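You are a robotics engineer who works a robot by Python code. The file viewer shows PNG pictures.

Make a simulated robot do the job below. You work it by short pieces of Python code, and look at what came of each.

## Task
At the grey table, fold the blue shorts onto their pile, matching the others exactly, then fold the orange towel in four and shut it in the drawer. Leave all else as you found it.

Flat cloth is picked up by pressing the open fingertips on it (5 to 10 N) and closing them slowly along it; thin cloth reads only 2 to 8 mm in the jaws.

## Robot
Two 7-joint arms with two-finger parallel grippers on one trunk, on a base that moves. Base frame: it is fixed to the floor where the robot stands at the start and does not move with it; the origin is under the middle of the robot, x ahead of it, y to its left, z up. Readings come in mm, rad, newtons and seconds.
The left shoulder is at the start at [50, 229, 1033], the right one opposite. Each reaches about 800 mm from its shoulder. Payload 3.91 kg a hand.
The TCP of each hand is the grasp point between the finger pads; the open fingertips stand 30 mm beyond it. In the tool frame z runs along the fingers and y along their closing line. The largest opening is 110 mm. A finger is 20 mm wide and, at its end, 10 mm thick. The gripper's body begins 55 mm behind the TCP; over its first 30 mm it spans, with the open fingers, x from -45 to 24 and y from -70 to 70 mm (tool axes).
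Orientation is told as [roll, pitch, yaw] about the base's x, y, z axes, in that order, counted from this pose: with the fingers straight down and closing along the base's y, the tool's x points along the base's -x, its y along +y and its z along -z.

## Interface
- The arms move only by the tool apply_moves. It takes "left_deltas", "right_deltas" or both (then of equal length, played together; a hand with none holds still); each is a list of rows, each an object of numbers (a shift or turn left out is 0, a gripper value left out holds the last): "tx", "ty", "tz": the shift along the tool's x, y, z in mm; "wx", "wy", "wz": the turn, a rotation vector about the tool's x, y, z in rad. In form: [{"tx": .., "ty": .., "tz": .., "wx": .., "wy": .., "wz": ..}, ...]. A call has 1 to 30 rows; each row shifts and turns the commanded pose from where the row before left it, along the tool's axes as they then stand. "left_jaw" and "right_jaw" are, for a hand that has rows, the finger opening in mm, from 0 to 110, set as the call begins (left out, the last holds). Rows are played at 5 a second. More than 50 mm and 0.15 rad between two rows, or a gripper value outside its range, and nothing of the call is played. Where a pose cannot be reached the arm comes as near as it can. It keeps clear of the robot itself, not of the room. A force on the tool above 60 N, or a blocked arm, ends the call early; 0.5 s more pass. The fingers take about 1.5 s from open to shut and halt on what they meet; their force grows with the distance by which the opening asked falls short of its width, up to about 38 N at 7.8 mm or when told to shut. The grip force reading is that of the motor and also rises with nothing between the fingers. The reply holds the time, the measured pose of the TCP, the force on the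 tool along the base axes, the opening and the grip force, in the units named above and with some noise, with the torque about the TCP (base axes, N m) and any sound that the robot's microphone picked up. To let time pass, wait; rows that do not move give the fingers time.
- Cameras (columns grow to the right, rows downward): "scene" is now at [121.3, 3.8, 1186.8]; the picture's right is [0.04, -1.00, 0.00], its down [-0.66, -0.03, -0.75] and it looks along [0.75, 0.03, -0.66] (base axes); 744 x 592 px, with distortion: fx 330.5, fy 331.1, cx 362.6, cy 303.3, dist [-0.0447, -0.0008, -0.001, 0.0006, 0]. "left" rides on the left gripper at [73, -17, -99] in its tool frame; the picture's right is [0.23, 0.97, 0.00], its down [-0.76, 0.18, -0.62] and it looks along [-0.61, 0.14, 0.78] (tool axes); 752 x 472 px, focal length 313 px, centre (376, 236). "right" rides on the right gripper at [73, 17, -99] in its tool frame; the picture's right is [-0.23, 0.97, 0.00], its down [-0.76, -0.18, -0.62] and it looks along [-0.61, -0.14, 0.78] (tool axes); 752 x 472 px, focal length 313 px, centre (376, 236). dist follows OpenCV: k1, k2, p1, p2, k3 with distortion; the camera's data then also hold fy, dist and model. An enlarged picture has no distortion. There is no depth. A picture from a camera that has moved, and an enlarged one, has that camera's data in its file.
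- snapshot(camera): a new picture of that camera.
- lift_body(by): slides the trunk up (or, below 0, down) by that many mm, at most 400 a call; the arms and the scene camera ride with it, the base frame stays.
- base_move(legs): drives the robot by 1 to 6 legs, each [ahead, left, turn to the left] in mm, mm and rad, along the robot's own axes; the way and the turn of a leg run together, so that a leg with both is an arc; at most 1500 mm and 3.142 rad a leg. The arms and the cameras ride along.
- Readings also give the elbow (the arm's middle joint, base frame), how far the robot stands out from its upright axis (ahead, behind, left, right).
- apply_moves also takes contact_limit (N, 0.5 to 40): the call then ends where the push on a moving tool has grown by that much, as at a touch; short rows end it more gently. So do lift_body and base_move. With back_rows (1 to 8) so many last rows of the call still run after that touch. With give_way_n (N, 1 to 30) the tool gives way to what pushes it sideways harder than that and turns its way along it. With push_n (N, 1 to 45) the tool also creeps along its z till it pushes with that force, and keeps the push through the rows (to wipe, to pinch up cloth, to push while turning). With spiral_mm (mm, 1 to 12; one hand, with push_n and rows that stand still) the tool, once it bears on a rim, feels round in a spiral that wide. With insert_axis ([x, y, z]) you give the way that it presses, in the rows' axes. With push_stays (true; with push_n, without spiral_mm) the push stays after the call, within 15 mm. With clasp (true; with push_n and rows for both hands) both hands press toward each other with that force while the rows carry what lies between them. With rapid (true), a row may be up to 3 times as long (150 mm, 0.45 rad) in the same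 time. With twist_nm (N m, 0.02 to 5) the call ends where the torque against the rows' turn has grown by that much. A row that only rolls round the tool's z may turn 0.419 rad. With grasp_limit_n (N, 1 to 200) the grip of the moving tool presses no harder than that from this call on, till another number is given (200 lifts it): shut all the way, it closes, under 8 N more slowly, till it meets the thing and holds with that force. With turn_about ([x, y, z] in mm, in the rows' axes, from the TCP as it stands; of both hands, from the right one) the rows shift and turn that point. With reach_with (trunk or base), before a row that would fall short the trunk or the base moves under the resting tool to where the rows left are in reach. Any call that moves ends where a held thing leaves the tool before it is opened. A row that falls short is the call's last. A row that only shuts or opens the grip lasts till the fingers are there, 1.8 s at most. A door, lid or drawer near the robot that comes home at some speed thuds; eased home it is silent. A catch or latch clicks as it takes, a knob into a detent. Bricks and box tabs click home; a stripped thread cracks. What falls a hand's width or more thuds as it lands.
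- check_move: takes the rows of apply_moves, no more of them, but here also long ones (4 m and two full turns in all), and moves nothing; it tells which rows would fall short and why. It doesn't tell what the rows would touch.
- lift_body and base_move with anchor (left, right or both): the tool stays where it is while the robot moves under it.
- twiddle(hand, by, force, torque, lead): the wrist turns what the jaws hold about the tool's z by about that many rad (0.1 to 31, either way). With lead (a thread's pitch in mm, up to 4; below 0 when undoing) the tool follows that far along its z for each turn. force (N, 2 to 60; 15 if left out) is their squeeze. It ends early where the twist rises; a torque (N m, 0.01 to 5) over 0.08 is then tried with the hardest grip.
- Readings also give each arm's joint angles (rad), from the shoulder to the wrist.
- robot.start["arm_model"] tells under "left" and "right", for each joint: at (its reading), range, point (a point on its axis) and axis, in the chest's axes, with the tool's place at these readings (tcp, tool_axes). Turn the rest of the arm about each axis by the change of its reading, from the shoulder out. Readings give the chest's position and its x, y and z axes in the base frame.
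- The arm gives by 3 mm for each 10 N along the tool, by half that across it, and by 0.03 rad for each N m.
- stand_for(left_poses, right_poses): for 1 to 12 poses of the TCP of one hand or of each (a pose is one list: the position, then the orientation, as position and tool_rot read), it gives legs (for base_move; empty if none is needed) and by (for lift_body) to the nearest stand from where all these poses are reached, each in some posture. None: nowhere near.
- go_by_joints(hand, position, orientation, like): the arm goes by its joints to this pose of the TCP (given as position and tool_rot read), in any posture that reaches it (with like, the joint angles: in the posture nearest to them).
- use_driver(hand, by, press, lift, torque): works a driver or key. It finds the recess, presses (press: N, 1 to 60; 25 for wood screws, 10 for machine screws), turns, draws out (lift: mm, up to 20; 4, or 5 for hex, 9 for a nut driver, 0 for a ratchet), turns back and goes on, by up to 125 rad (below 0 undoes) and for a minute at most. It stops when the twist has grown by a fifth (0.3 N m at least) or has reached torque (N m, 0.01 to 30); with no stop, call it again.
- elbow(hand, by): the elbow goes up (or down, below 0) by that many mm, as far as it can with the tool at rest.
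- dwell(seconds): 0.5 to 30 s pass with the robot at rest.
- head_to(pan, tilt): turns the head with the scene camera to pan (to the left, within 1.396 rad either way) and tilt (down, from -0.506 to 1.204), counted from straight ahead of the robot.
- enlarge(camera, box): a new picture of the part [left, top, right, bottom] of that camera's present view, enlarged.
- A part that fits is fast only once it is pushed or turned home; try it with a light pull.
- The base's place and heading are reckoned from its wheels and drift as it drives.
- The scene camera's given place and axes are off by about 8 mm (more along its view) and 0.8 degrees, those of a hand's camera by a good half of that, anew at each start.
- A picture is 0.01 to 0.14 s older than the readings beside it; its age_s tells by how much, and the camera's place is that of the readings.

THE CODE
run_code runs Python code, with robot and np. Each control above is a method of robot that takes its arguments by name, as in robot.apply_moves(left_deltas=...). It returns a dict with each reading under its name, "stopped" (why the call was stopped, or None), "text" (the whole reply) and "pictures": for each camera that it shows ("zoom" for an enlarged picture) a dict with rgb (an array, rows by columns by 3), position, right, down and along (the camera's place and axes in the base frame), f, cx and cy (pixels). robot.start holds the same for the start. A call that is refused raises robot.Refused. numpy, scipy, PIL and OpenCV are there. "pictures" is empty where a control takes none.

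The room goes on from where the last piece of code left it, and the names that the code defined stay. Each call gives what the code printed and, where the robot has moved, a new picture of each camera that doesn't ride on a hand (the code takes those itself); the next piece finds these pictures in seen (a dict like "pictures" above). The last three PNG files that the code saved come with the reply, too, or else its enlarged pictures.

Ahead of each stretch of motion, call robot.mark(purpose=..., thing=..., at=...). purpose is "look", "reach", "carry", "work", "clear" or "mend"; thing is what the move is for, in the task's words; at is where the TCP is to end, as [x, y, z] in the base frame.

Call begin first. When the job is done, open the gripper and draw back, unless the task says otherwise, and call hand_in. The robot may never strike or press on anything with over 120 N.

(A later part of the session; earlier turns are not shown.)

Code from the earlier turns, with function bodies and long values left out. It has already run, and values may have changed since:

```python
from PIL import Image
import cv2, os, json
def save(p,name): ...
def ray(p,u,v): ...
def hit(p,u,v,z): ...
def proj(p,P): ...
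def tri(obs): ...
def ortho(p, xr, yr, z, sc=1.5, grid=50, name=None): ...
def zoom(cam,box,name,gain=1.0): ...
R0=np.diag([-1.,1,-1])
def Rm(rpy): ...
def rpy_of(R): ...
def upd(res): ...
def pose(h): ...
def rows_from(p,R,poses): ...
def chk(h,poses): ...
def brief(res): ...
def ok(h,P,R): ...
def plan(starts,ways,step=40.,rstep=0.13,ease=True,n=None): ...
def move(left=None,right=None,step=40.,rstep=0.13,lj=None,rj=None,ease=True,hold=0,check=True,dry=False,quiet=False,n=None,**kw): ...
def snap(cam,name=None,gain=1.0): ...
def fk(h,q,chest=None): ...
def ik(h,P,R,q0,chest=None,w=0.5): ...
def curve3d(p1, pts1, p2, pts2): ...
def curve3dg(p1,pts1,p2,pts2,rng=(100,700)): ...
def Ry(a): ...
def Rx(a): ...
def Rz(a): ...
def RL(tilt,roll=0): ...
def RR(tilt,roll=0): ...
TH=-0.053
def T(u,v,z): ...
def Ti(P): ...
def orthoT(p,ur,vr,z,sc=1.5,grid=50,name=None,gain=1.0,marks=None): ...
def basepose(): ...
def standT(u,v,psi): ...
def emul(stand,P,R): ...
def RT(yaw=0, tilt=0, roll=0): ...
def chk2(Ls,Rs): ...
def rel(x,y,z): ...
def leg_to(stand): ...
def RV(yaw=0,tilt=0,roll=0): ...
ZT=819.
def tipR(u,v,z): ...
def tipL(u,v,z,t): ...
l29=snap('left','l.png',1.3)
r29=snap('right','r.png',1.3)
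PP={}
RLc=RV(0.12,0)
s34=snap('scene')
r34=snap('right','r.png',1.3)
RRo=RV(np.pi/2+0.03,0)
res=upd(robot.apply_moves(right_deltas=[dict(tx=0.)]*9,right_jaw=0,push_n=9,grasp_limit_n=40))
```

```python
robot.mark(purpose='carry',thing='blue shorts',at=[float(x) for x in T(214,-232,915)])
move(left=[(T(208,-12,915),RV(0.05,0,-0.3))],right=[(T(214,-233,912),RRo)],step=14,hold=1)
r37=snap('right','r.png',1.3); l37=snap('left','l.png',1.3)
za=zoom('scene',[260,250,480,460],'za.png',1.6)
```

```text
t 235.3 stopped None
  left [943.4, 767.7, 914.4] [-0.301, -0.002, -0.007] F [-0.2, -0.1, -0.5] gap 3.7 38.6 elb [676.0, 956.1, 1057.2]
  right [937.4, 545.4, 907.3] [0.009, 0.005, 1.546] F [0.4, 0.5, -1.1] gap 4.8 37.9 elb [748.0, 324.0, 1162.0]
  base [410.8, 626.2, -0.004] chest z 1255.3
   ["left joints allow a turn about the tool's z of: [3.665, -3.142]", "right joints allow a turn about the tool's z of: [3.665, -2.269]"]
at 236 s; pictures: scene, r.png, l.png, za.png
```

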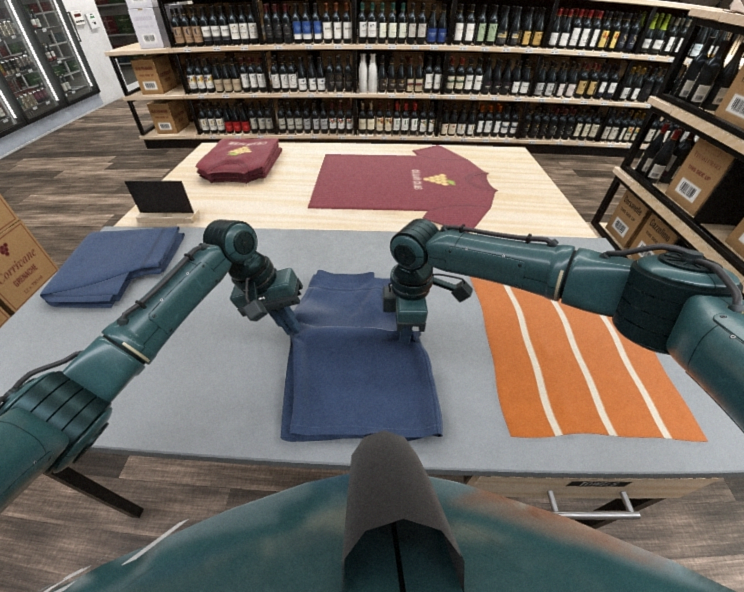

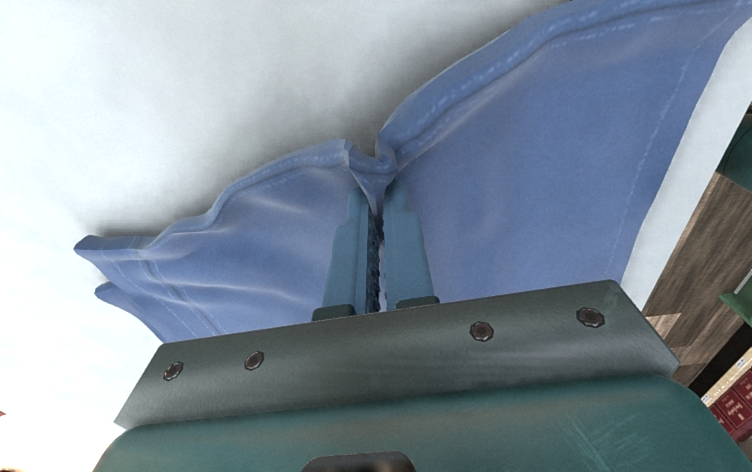

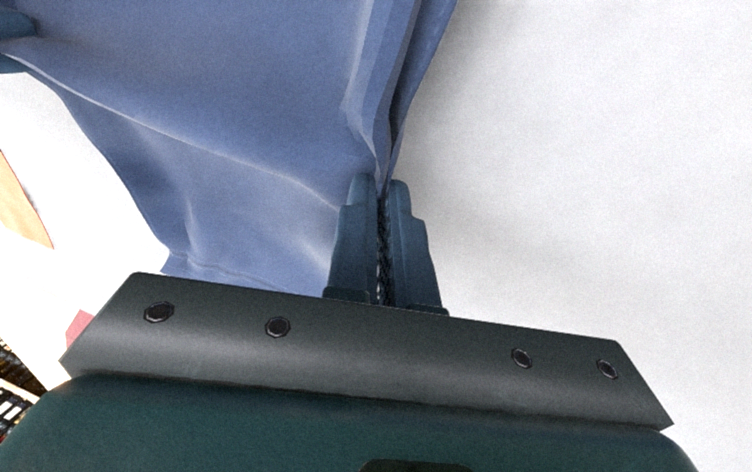

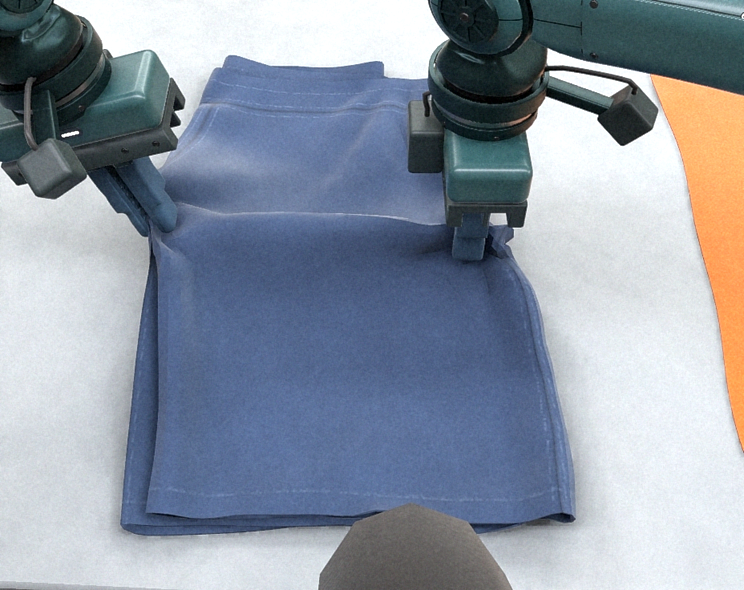

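```python
move(left=[(T(210,-12,1010),RV(0.04,0,-0.3))],right=[(T(214,-233,1010),RRo)],step=20,hold=3)
r37=snap('right','r.png',1.3); l37=snap('left','l.png',1.3)
za=zoom('scene',[240,220,500,460],'za.png',1.6)
```

```text
t 237.8 stopped None
  left [945.5, 766.3, 1009.8] [-0.3, 0.005, -0.005] F [0.0, -0.2, -1.1] gap 3.7 37.7 elb [700.1, 962.1, 1089.9]
  right [937.6, 546.5, 1010.3] [-0.004, 0.002, 1.545] F [0.1, 0.5, -1.4] gap 4.8 37.5 elb [754.9, 307.9, 1211.1]
  base [410.8, 626.2, -0.004] chest z 1254.8
   ["left joints allow a turn about the tool's z of: [3.665, -2.443]", "right joints allow a turn about the tool's z of: [3.84, -2.443]"]
at 238 s; pictures: scene, r.png, l.png, za.png
```

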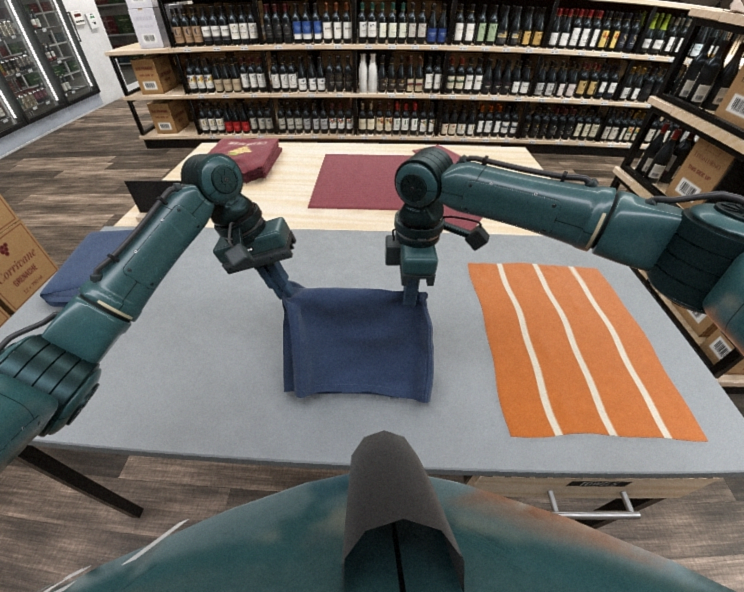

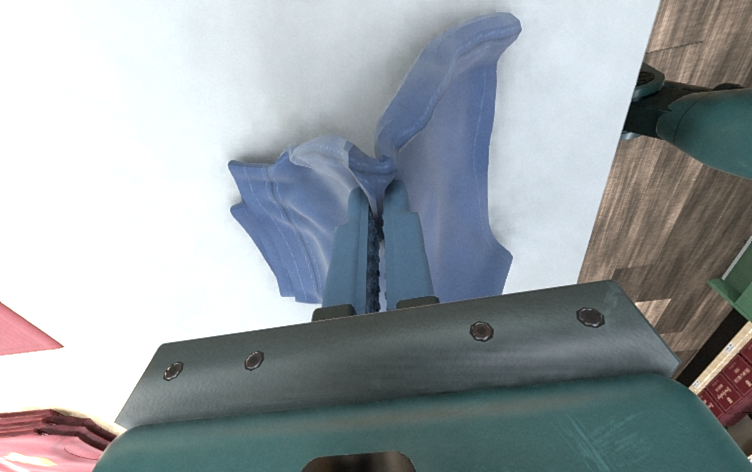

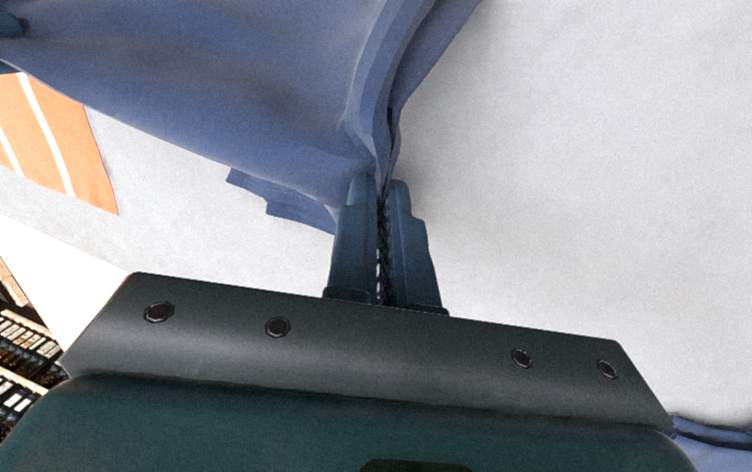

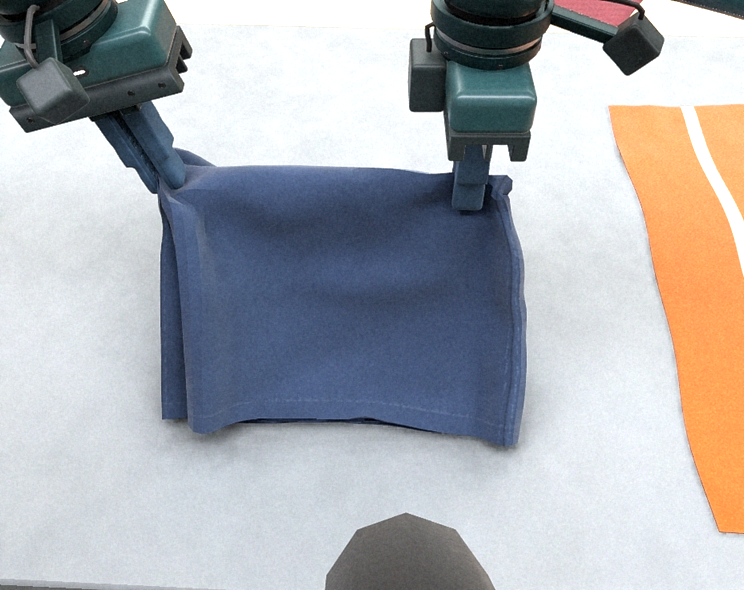

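```python
move(left=[(T(190,-8,1195),RV(0.04,0.25,-0.3))],right=[(T(196,-235,1192),Rz(TH)@Ry(-0.25)@Rz(0.03)@Rm([0,0,np.pi/2]))],step=25,hold=2)
b,h=basepose()
for p_,uv in [(l29,(137,150)),(l29,(110,25)),(r29,(612,190)),(r29,(655,50)),(r34,(665,185)),(r37,(625,110))]:
    print([Rz(-h)@(hit(p_,*uv,z)-b) for z in (60,160)])
r38=snap('right','r.png',1.3); l38=snap('left','l.png',1.3)
```

```text
t 240.1 stopped None
  left [924.9, 771.9, 1195.0] [-0.309, -0.237, 0.052] F [-0.2, -1.3, -1.6] gap 3.7 37.8 elb [718.9, 1018.0, 1202.8]
  right [919.7, 544.5, 1191.5] [-0.248, 0.005, 1.545] F [0.3, 1.5, -0.9] gap 4.8 38.2 elb [746.9, 285.0, 1299.1]
  base [410.8, 626.2, -0.004] chest z 1254.9
   ["left joints allow a turn about the tool's z of: [3.84, -2.094]", "right joints allow a turn about the tool's z of: [3.491, -2.443]"]
[array([-205.38, -369.49,   60.  ]), array([-136.83, -308.37,  160.  ])]
[array([-194.77,    7.36,   60.  ]), array([-127.24,   32.17,  160.  ])]
[array([-226.12,  484.69,   60.  ]), array([-155.53,  408.17,  160.  ])]
[array([-240.89,   12.93,   60.  ]), array([-168.88,  -18.25,  160.  ])]
[array([-373.86,  527.81,   60.  ]), array([-283.13,  450.88,  160.  ])]
[array([-192.86,  350.11,   60.  ]), array([-126.06,  302.44,  160.  ])]
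at 243 s; pictures: scene, r.png, l.png
```

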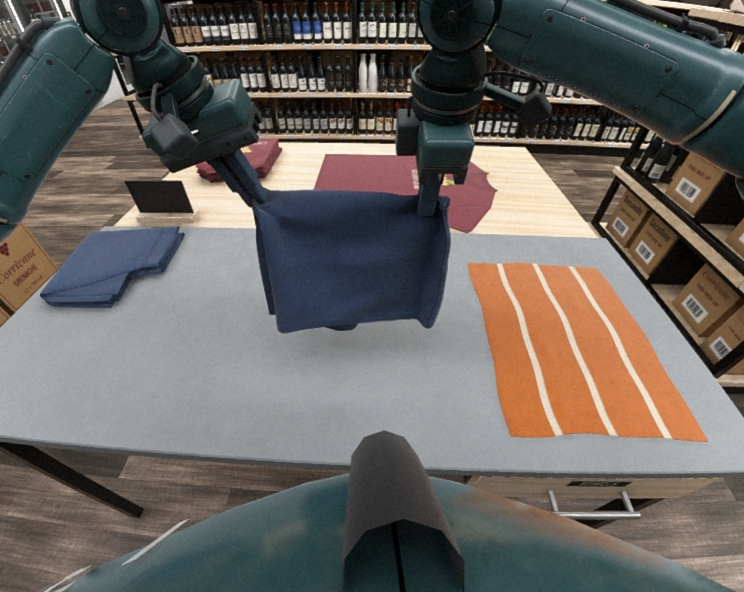

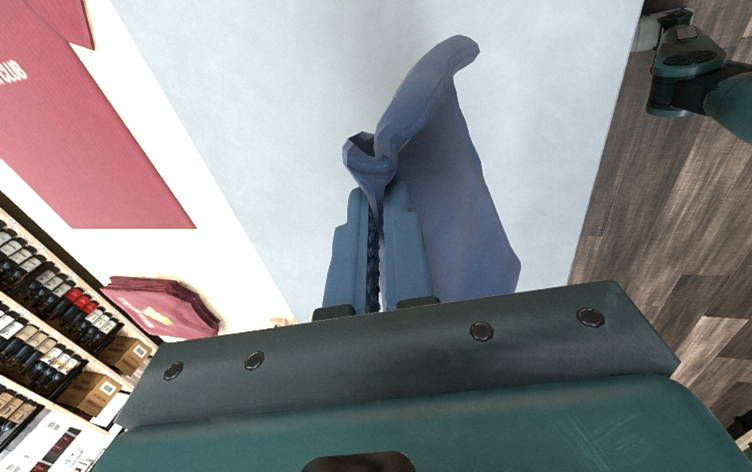

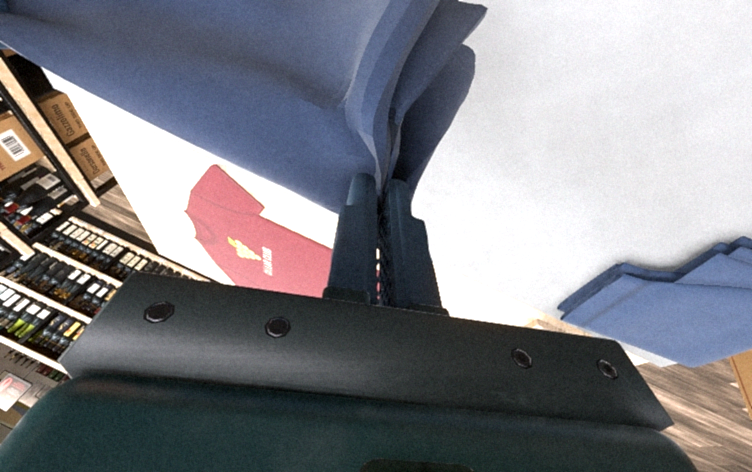

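```python
def leg_between(b0,h0,b1,h1):
    d=(Rz(-h0)@(np.array(b1,float)-np.array(b0,float)))[:2]; th=h1-h0
    if abs(th)>1e-4:
        V=np.array([[np.sin(th),-(1-np.cos(th))],[1-np.cos(th),np.sin(th)]])/th
        d=np.linalg.solve(V,d)
    return [float(d[0]),float(d[1]),float(th)]
b,h=basepose()
print('foot',Rz(-h)@(hit(r38,650,110,30)-b),Rz(-h)@(hit(r38,655,65,60)-b))
print(PP['fold near'],PP['table far left'])
W=[(b,h),((385,1500,0),-0.05),((775,1860,0),-1.55),((1190,1815,0),-1.47)]
legs=[leg_between(*W[i],*W[i+1]) for i in range(3)]; print(legs)
robot.mark(purpose='carry',thing='blue shorts',at=[1240,1310,1195])
res=upd(robot.base_move(legs=legs)); brief(res)
s39=snap('scene'); r39=snap('right','r.png',1.3); l39=snap('left','l.png',1.3)
```

```text
foot [-52.29 377.12  30.  ] [-21.19 225.43  60.  ]
[1094.86 1420.83  856.67] [1448.44 1468.02  827.02]
[[-49.38468404267937, 872.8619591761307, -0.046], [14.818065716845373, 583.7952467641699, -1.5], [70.15050227255408, 411.6088800189601, 0.08000000000000007]]
t 259.4 stopped None
  left [1406.8, 1333.2, 1194.3] [-0.312, -0.236, -1.405] F [-1.2, -0.2, -1.0] gap 3.7 38.3 elb [1626.9, 1566.1, 1203.2]
  right [1180.6, 1312.9, 1191.4] [-0.248, 0.007, 0.091] F [2.0, -0.2, -1.1] gap 4.8 37.7 elb [901.1, 1456.0, 1299.0]
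  base [1200.3, 1828.0, -1.458] chest z 1255.0
   ['cut short: leg 2']
at 261 s; pictures: scene, r.png, l.png
```

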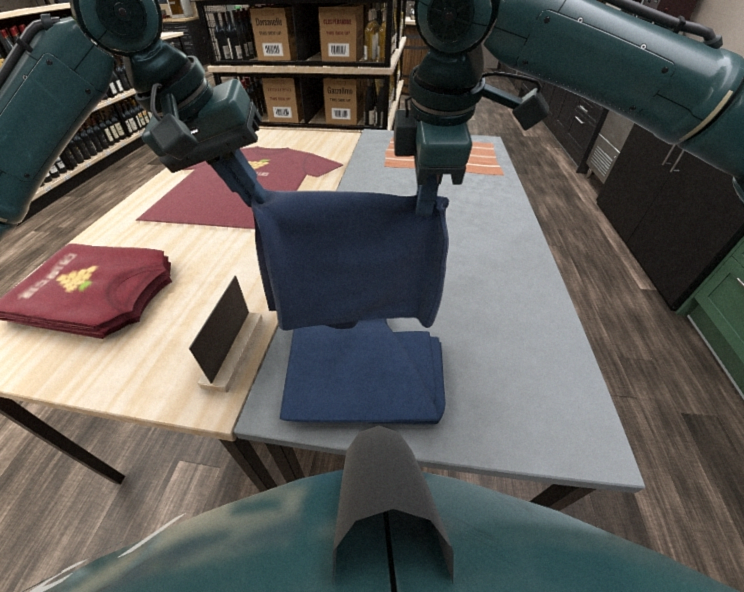

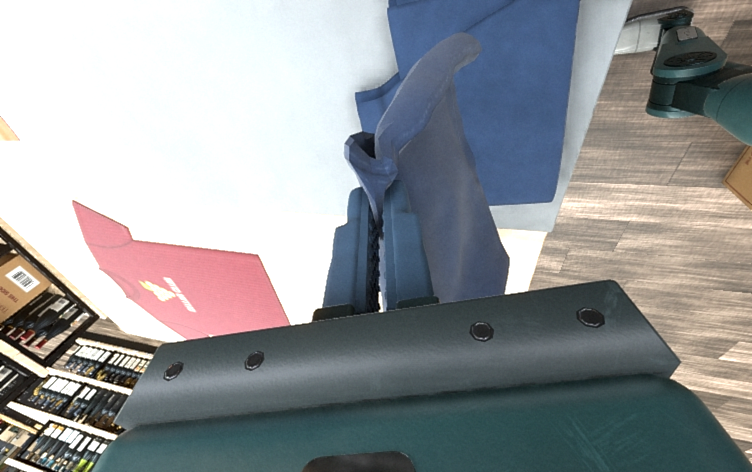

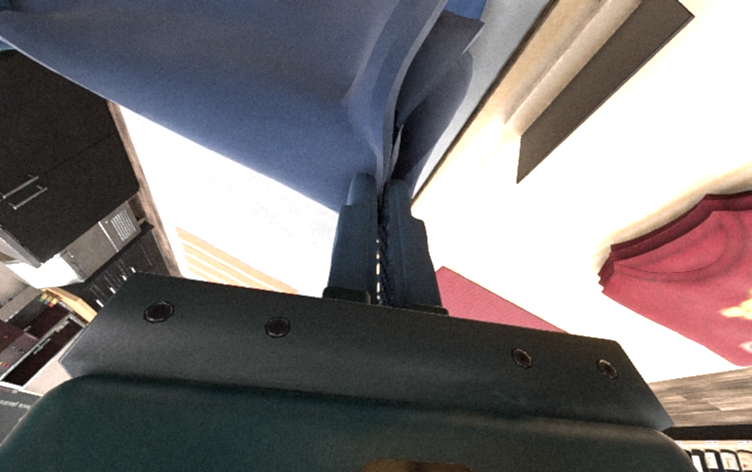

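```python
print(res['text'])
a=ortho(s39,(1000,1520),(1100,1560),858,sc=1.5); b_=ortho(r39,(1000,1520),(1100,1560),858,sc=1.5)
Image.fromarray(np.clip(np.hstack([a,b_])*1.3,0,255).astype(np.uint8)).save('o0.png')
za=zoom('scene',[250,290,470,450],'za.png',1.8)
zb=zoom('left',[360,0,560,200],'zb.png',1.6)
```

```text
clock: 259.4
left_position: [1406.8, 1333.2, 1194.3]
left_tool_rot: [-0.312, -0.236, -1.405]
left_force: [-1.2, -0.2, -1.0]
left_moment: [0.03, 0.06, 0.0]
left_finger_gap: 3.7
left_gripper_force: 38.3
left_joint angles: [1.318, 0.611, -0.829, 1.689, 1.379, -1.789, 0.955]
left_elbow: [1626.9, 1566.1, 1203.2]
right_position: [1180.6, 1312.9, 1191.4]
right_tool_rot: [-0.248, 0.007, 0.091]
right_force: [2.0, -0.2, -1.1]
right_moment: [0.06, 0.0, 0.05]
right_finger_gap: 4.8
right_gripper_force: 37.7
right_joint angles: [1.709, 0.424, -1.374, 1.588, 1.468, -1.731, -0.407]
right_elbow: [901.1, 1456.0, 1299.0]
trunk travel left (down, up): [-475.0, 28.0]
robot x, y, heading: [1200.3, 1828.0, -1.458]
stands out: [550.0, 300.0, 470.0, 400.0]
chest position: [1202.0, 1827.9, 1255.0]
chest axes: [[0.1104, -0.9939, -0.0005], [0.9939, 0.1104, -0.0016], [0.0017, -0.0003, 1.0]]
head pan, tilt: [0.002, 0.798]
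cut short: leg 2
at 261 s; pictures: o0.png, za.png, zb.png
```

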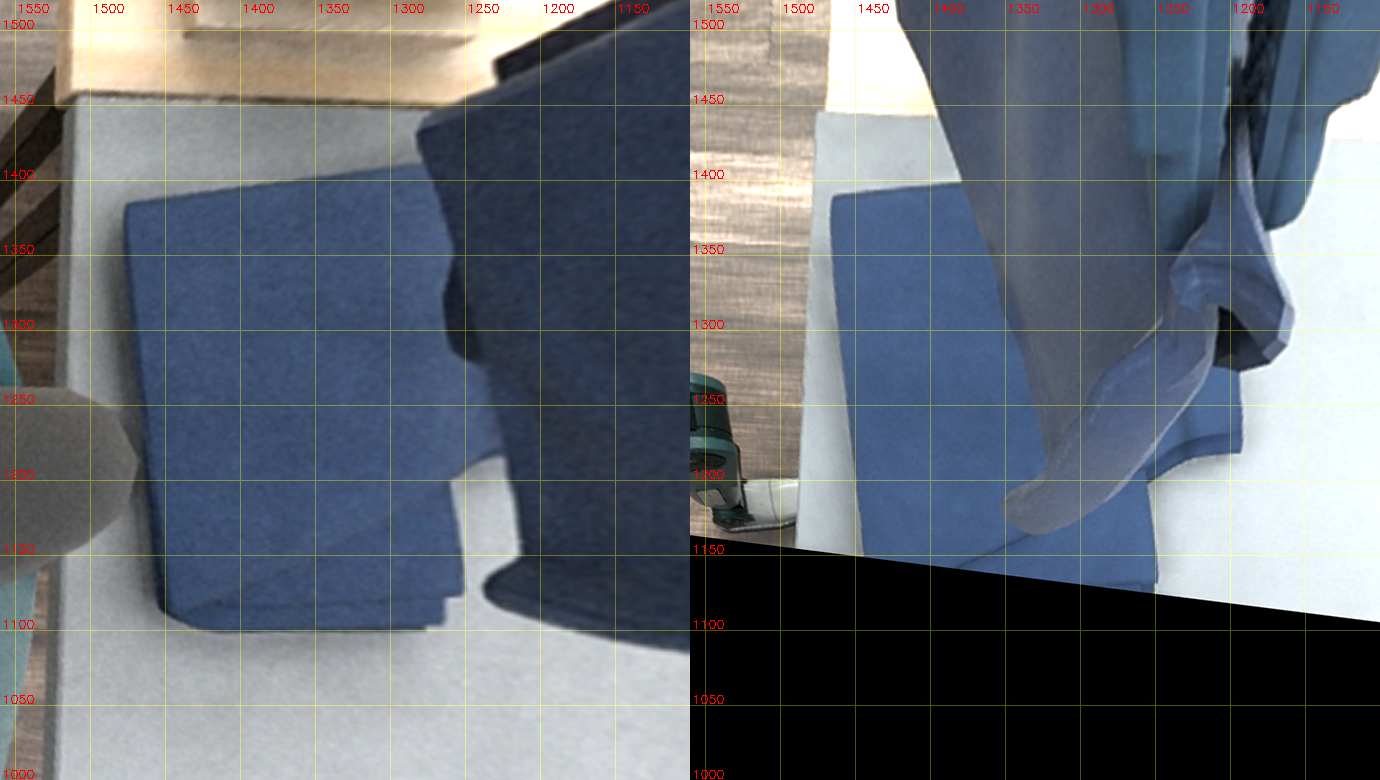

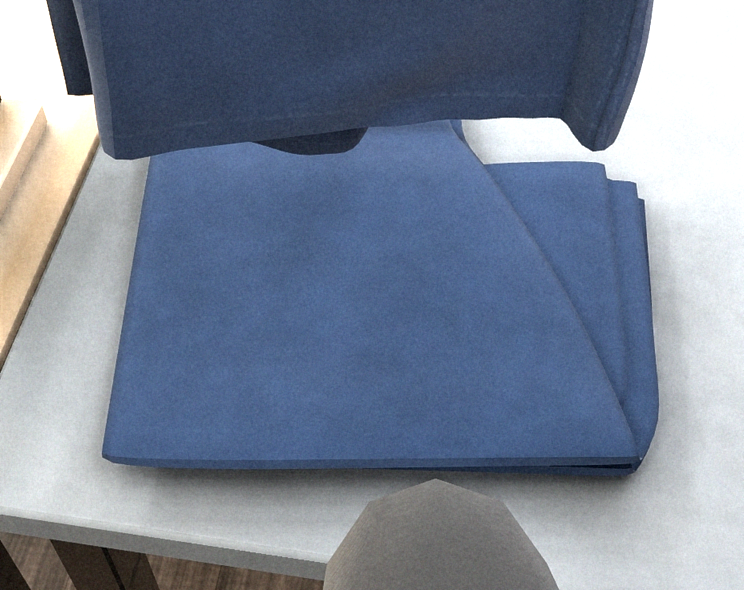

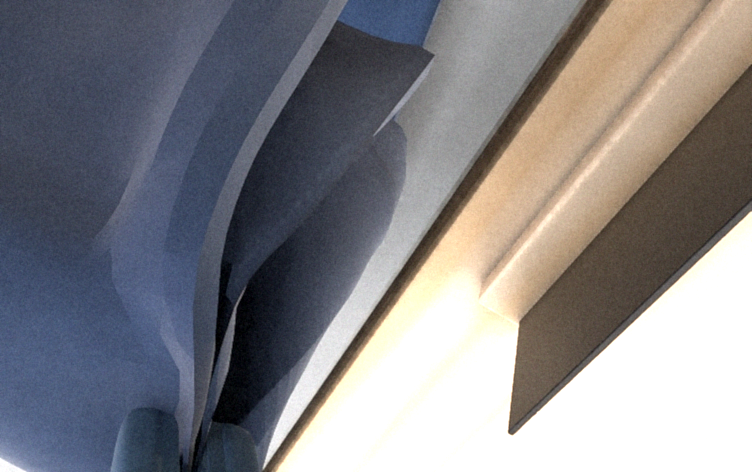

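```python
HP=-1.478; F0=np.array([1388.,1466.,858.])
es=-np.array([np.cos(HP),np.sin(HP),0]); ew=np.array([np.sin(HP),-np.cos(HP),0])
def PF(s,w,h): return F0+es*s+ew*w+[0,0,h]
def PFi(P): d=np.array(P)-F0; return np.array([d@es,d@ew,d[2]])
def tip(h): p,R=pose(h); return p+R[:,2]*28
print(PFi(tip('left')),PFi(tip('right')),np.linalg.norm(tip('left')-tip('right')))
def LP(s,w,h,t,roll=-0.2):
    R=Rz(HP)@Ry(-t)@Rx(roll)@R0; return (PF(s,w,h)-R[:,2]*28,R)
def RP(s,w,h,t):
    R=Rz(HP)@Ry(-t)@Rm([0,0,np.pi/2]); return (PF(s,w,h)-R[:,2]*28,R)
wl=18; wr=wl+218
pathA=[(-295,300,0.35)]
pathB=[(-262,225,0.35),(-150,135,0.5),(-62,62,0.75),(-14,26,0.9)]
L=[LP(s,wl,h+8,t) for s,h,t in pathA+pathB]; Rr=[RP(s-8,wr,h,t) for s,h,t in pathA+pathB]
move(left=L,right=Rr,step=25,dry=True)
```

```text
[-140.81    1.7   310.39] [-140.1   220.9   306.26] 219.23269861407488
25 rows: every row is in reach
at 261 s; pictures: scene
```

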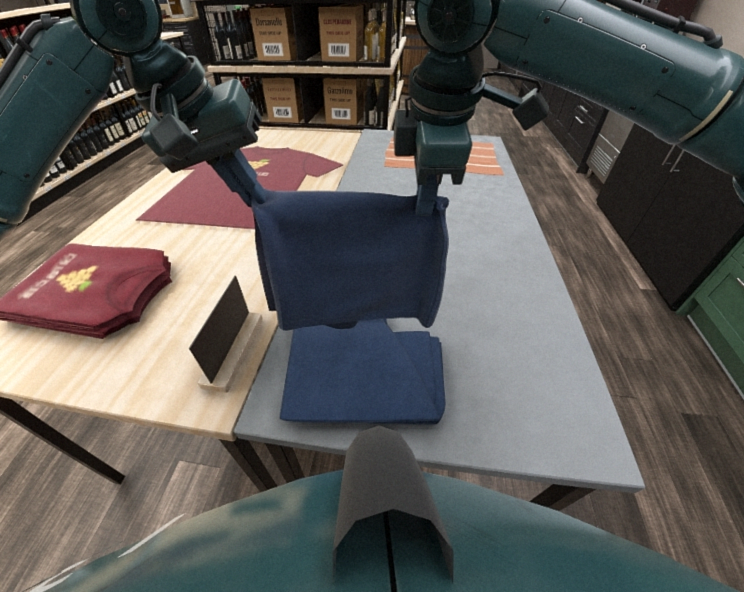

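```python
robot.mark(purpose='carry',thing='blue shorts',at=[float(x) for x in RP(-22,wr,26,0.9)[0]])
path=[(-300,300,0.35),(-290,255,0.35),(-245,205,0.38),(-150,132,0.5)]
L=[LP(s,wl,h+6,t) for s,h,t in path]; Rr=[RP(s-6,wr,h,t) for s,h,t in path]
move(left=L,right=Rr,step=20,hold=1)
s40=snap('scene'); r40=snap('right','r.png',1.4); l40=snap('left','l.png',1.4)
```

```text
t 266.4 stopped None
  left [1386.5, 1328.1, 1020.3] [-0.204, -0.497, -1.476] F [-0.9, -0.3, -0.5] gap 3.7 38.3 elb [1638.9, 1612.0, 1122.8]
  right [1165.3, 1302.4, 1014.5] [-0.501, -0.004, 0.096] F [0.3, -0.4, 0.2] gap 4.8 38.1 elb [865.7, 1466.9, 1209.0]
  base [1199.8, 1828.0, -1.458] chest z 1254.5
   ["left joints allow a turn about the tool's z of: [4.538, -2.967]", "right joints allow a turn about the tool's z of: [4.363, -3.142]"]
at 267 s; pictures: scene, r.png, l.png
```

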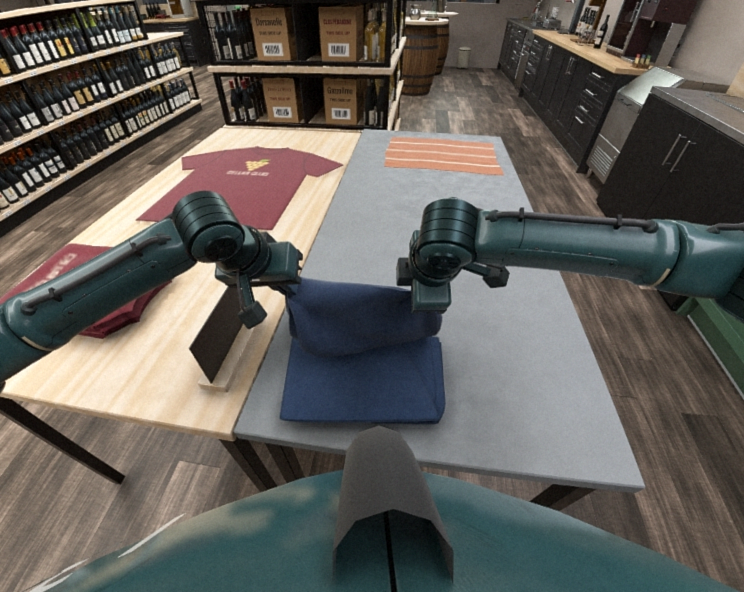

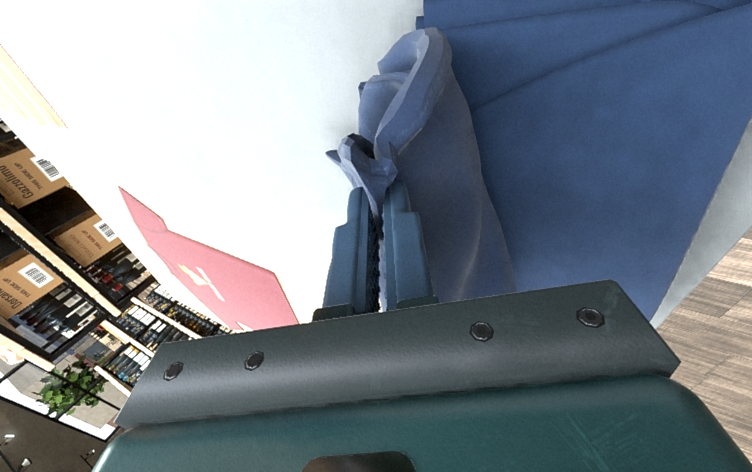

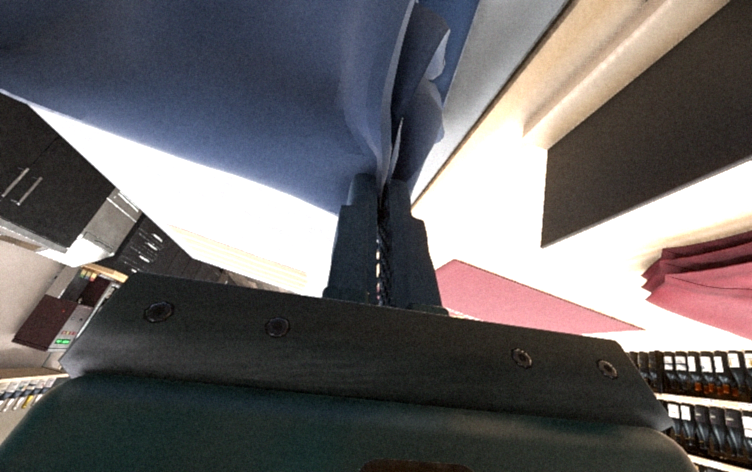

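```python
path=[(-62,64,0.72),(-14,28,0.88)]
L=[LP(s,wl,h+4,t) for s,h,t in path]; Rr=[RP(s-8,wr,h,t) for s,h,t in path]
move(left=L,right=Rr,step=16,hold=1)
s41=snap('scene'); r41=snap('right','r.png',1.4); l41=snap('left','l.png',1.4)
za=zoom('scene',[240,270,480,450],'za.png',1.8)
```

```text
t 270.3 stopped None
  left [1376.1, 1471.8, 907.2] [-0.196, -0.885, -1.484] F [-1.5, -0.8, -0.1] gap 3.7 37.9 elb [1669.8, 1745.1, 1063.0]
  right [1153.5, 1443.6, 903.6] [-0.881, 0.001, 0.094] F [1.3, -0.6, 0.4] gap 4.8 37.6 elb [867.2, 1501.0, 1112.1]
  base [1199.8, 1828.0, -1.458] chest z 1254.9
   ["left joints allow a turn about the tool's z of: [5.236, -2.967]", "right joints allow a turn about the tool's z of: [3.665, -4.014]"]
at 270 s; pictures: scene, r.png, l.png, za.png
```

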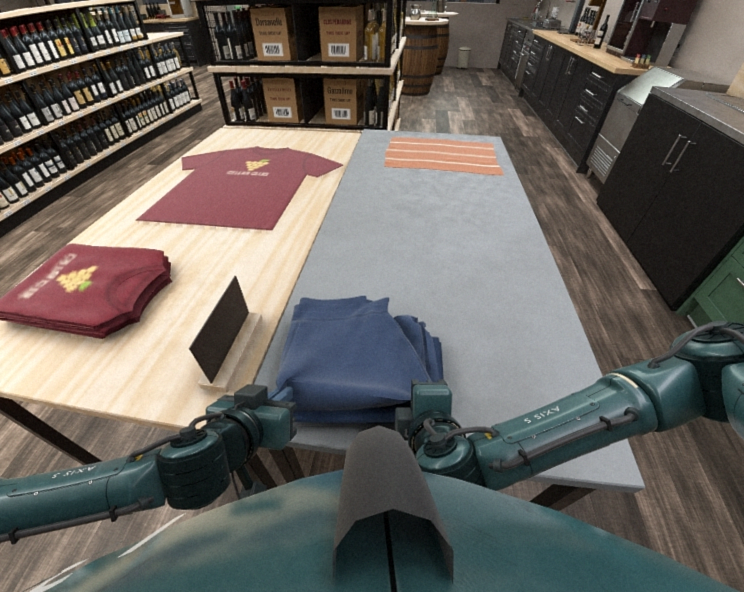

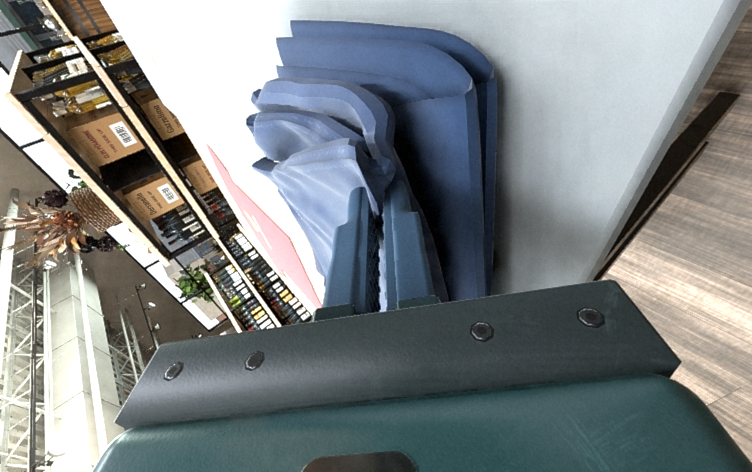

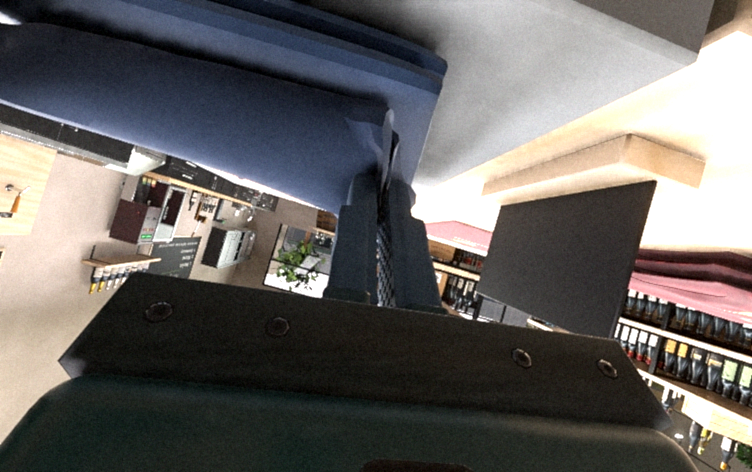

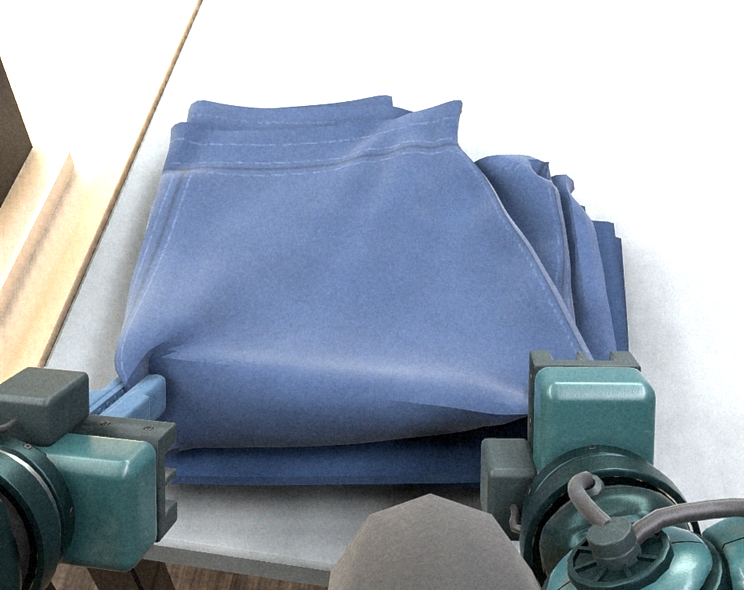

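```python
print('pile far-fold corner',[PFi(x) if i==0 else x for i,x in enumerate(tri([(r39,553,201),(l41,440,88)]))])
print('pile near-fold corner',[PFi(x) if i==0 else x for i,x in enumerate(tri([(r41,473,88),(s39,441,416)]))], PFi(hit(r41,473,88,856)), PFi(hit(l41,440,88,856)))
print('tips',PFi(tip('left')),PFi(tip('right')))
def orthoP(p,h,sc=1.8,gain=1.5,outline=True):
    sr=(-330,50); wr_=(-60,340)
    H=int((sr[1]-sr[0])*sc);W=int((wr_[1]-wr_[0])*sc)
    S=sr[0]+np.arange(H)/sc;Wv=wr_[0]+np.arange(W)/sc
    WW,SS=np.meshgrid(Wv,S)
    P=F0+np.outer(SS.ravel(),es)+np.outer(WW.ravel(),ew)+[0,0,h]
    uv=proj(p,P).astype(np.float32)
    im=cv2.remap(np.ascontiguousarray(p['rgb']),uv[:,0].reshape(H,W),uv[:,1].reshape(H,W),cv2.INTER_CUBIC)
    im=np.clip(im.astype(float)*gain,0,255).astype(np.uint8); ov=im.copy()
    for s in range(-300,51,50): cv2.line(ov,(0,int((s-sr[0])*sc)),(W,int((s-sr[0])*sc)),(255,255,0),1)
    for w in range(-50,341,50): cv2.line(ov,(int((w-wr_[0])*sc),0),(int((w-wr_[0])*sc),H),(255,255,0),1)
    im=cv2.addWeighted(ov,0.25,im,0.75,0)
    for s in range(-300,51,50): cv2.putText(im,str(s),(2,int((s-sr[0])*sc)-2),0,0.4,(255,0,0),1)
    for w in range(-50,341,50): cv2.putText(im,str(w),(int((w-wr_[0])*sc)+2,12),0,0.4,(255,0,0),1)
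    if outline:
        # the pile's outline as the scene camera sees it
        pts=np.array([(11,3),(11,276),(-15,286),(-180,272),(-192,245),(-192,180),(-225,190),(-257,191),(-257,0),(11,3)])
        cv2.polylines(im,[np.stack([(pts[:,1]-wr_[0])*sc,(pts[:,0]-sr[0])*sc],-1).astype(np.int32)],False,(255,60,60),1)
    return im
Image.fromarray(np.hstack([orthoP(s39,0),orthoP(s41,28)])).save('o0.png')
zb=zoom('right',[230,0,520,230],'zb.png',1.5)
```

```text
pile far-fold corner [array([  4.29,  -1.3 , -10.18]), [[1.1, -3.7], [8.0, 11.3]]]
pile near-fold corner [array([ 10.88, 277.26,   8.21]), [[-18.6, -5.2], [-1.4, 3.6]]] [ 10.45 272.18  -2.  ] [25.44  3.96 -2.  ]
tips [-14.34  16.89  31.81] [-22.17 235.56  27.78]
at 270 s; pictures: o0.png, zb.png
```

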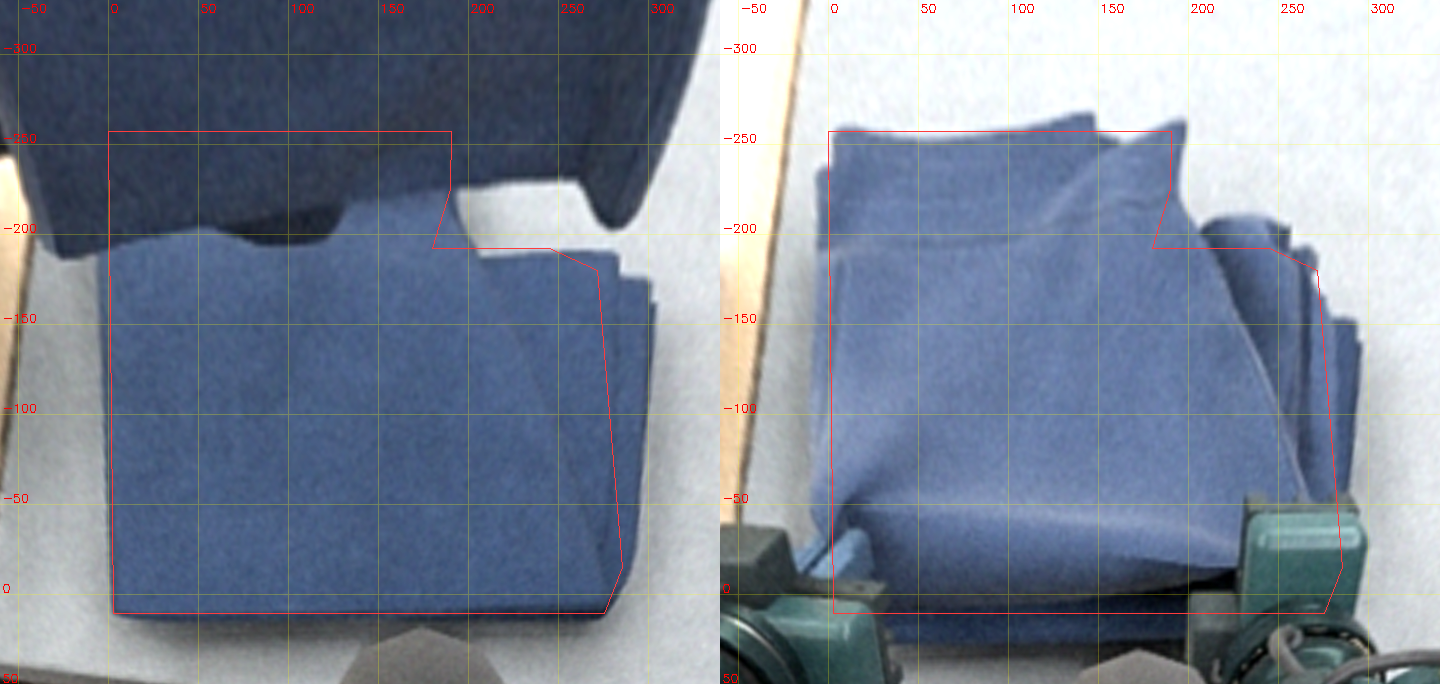

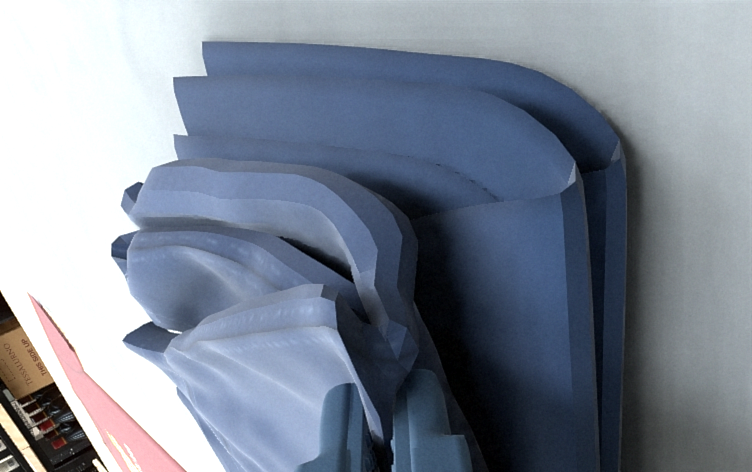

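```python
move(left=[LP(-6,wl+3,27,0.9)],right=[RP(-8,wr+3,24,0.9)],step=6,quiet=True)
robot.mark(purpose='clear',thing='blue shorts',at=[float(x) for x in RP(50,wr+40,120,0.6)[0]])
res=upd(robot.apply_moves(left_deltas=[dict(tx=0.)]*3,right_deltas=[dict(tx=0.)]*3,left_jaw=26,right_jaw=24,grasp_limit_n=200)); brief(res)
L=[LP(36,wl+3,32,0.85),LP(45,wl-15,130,0.5)]; Rr=[RP(36,wr+5,27,0.85),RP(40,wr+90,130,0.45)]
move(left=L,right=Rr,step=15,hold=2)
s42=snap('scene'); r42=snap('right','r.png',1.4); l42=snap('left','l.png',1.4)
Image.fromarray(np.hstack([orthoP(s39,0,outline=False),orthoP(s42,28,outline=False)])).save('o0.png')
```

```text
t 272.8 stopped None
  left [1371.6, 1480.2, 902.1] [-0.199, -0.902, -1.478] F [-0.2, 0.0, 0.1] gap 25.5 0.1 elb [1667.9, 1750.8, 1058.1]
  right [1148.9, 1458.0, 899.2] [-0.899, 0.0, 0.089] F [0.5, -0.3, 0.4] gap 23.7 0.0 elb [866.2, 1505.8, 1104.0]
  base [1199.8, 1828.0, -1.458] chest z 1254.9
   ["left joints allow a turn about the tool's z of: [5.411, -2.793]", "right joints allow a turn about the tool's z of: [3.665, -4.014]"]
NOT MOVED left hand would fall short: row 10, 11, 12, 13, 14 (row 10: joint 4 at its end (1 is at the shoulder); short by 8.0 mm and 0.017 rad; the last pose is in reach with the trunk moved by -250.0 mm; with reach_with the robot looks for a place from which the rows are in reach)
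right hand would fall short: row 11, 12, 13, 14 (row 11: joint 4 at its end (1 is at the shoulder); short by 9.0 mm and 0.017 rad; the last pose is in reach with the trunk moved by -200.0 mm; with reach_with the robot looks for a place from which the rows are in reach)
Traceback (most recent call last):
  File "code87", line 6, in <module>
    move(left=L,right=Rr,step=15,hold=2)
    ~~~~^^^^^^^^^^^^^^^^^^^^^^^^^^^^^^^^
  File "code14", line 44, in move
    print('NOT MOVED',c['text']); raise RuntimeError('reach')
                                  ^^^^^^^^^^^^^^^^^^^^^^^^^^^
RuntimeError: reach
at 273 s; pictures: scene
```

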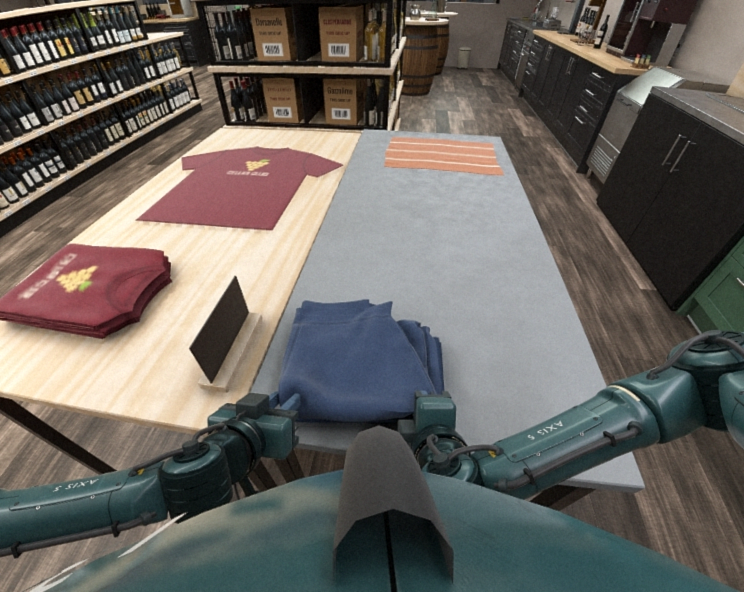

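```python
L=[LP(34,wl+3,32,0.8),LP(36,wl-10,120,0.1,-0.05)]; Rr=[RP(34,wr+5,27,0.8),RP(30,wr+90,120,0.1)]
move(left=L,right=Rr,step=15,hold=2)
s42=snap('scene'); r42=snap('right','r.png',1.4); l42=snap('left','l.png',1.4)
Image.fromarray(np.hstack([orthoP(s39,0,outline=False),orthoP(s42,28,outline=False)])).save('o0.png')
```

```text
t 276.1 stopped None
  left [1377.6, 1504.5, 1005.9] [-0.047, -0.096, -1.475] F [0.0, 0.1, -0.2] gap 25.5 0.1 elb [1647.9, 1638.0, 1104.9]
  right [1060.1, 1468.1, 1007.0] [-0.1, -0.003, 0.094] F [0.5, 0.0, 0.2] gap 23.7 0.1 elb [760.9, 1534.8, 1212.9]
  base [1199.8, 1828.0, -1.458] chest z 1255.6
   ["left joints allow a turn about the tool's z of: [4.363, -1.745]", "right joints allow a turn about the tool's z of: [3.316, -2.793]"]
at 276 s; pictures: scene, r.png, l.png, o0.png
```

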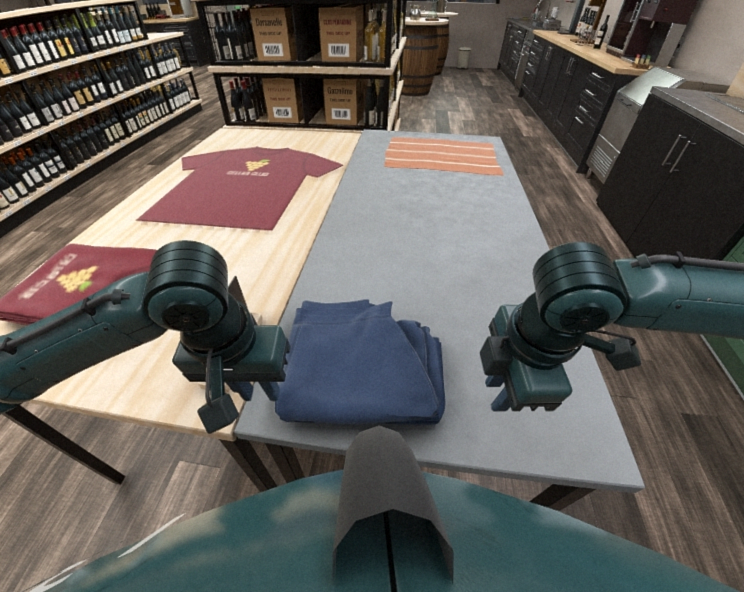

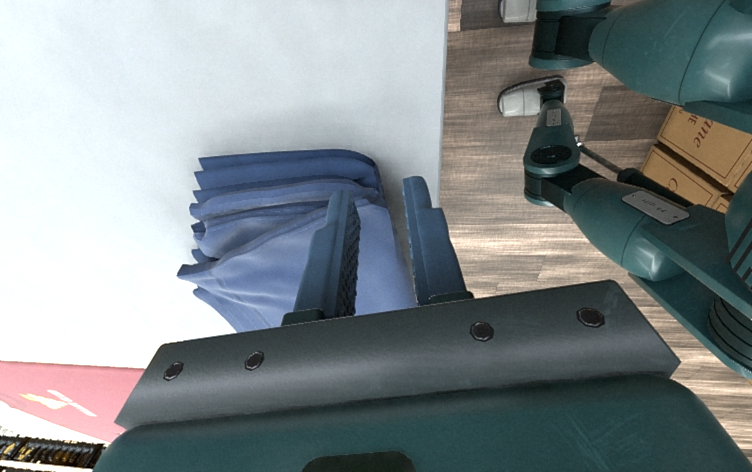

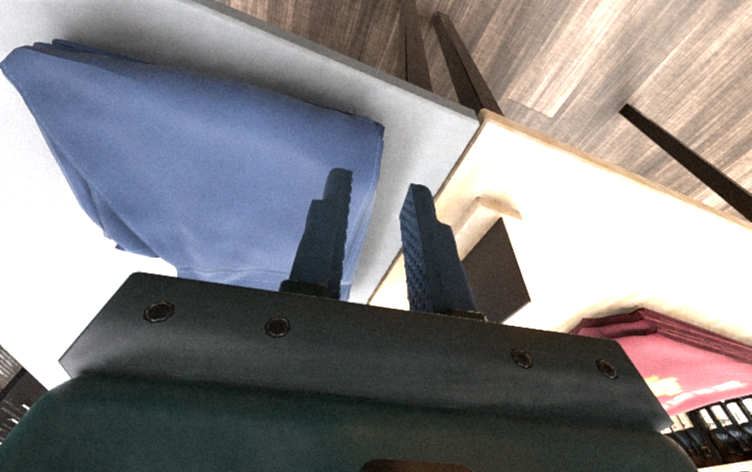

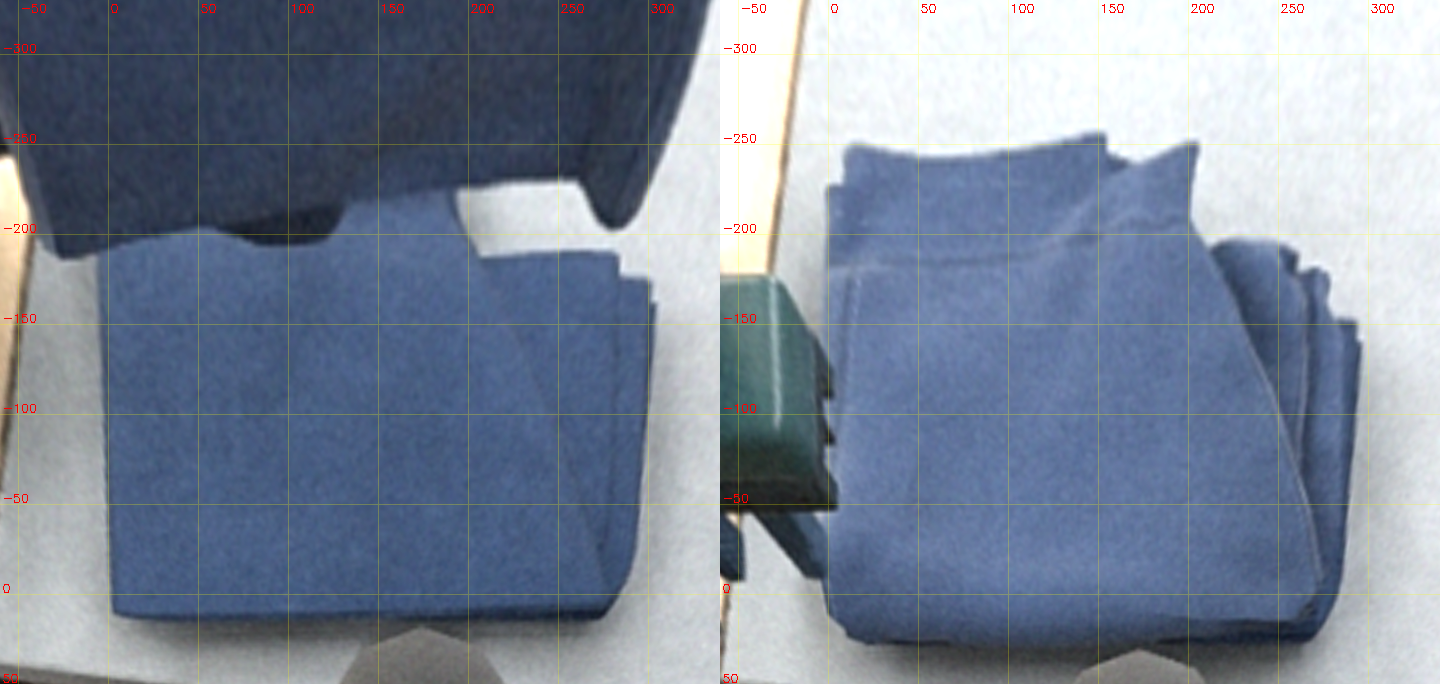

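```python
za=zoom('scene',[330,290,460,400],'za.png',1.8)
zb=zoom('right',[160,130,400,330],'zb.png',1.6)
zc=zoom('left',[0,20,420,310],'zc.png',1.4)
```

```text
at 276 s; pictures: za.png, zb.png, zc.png
```

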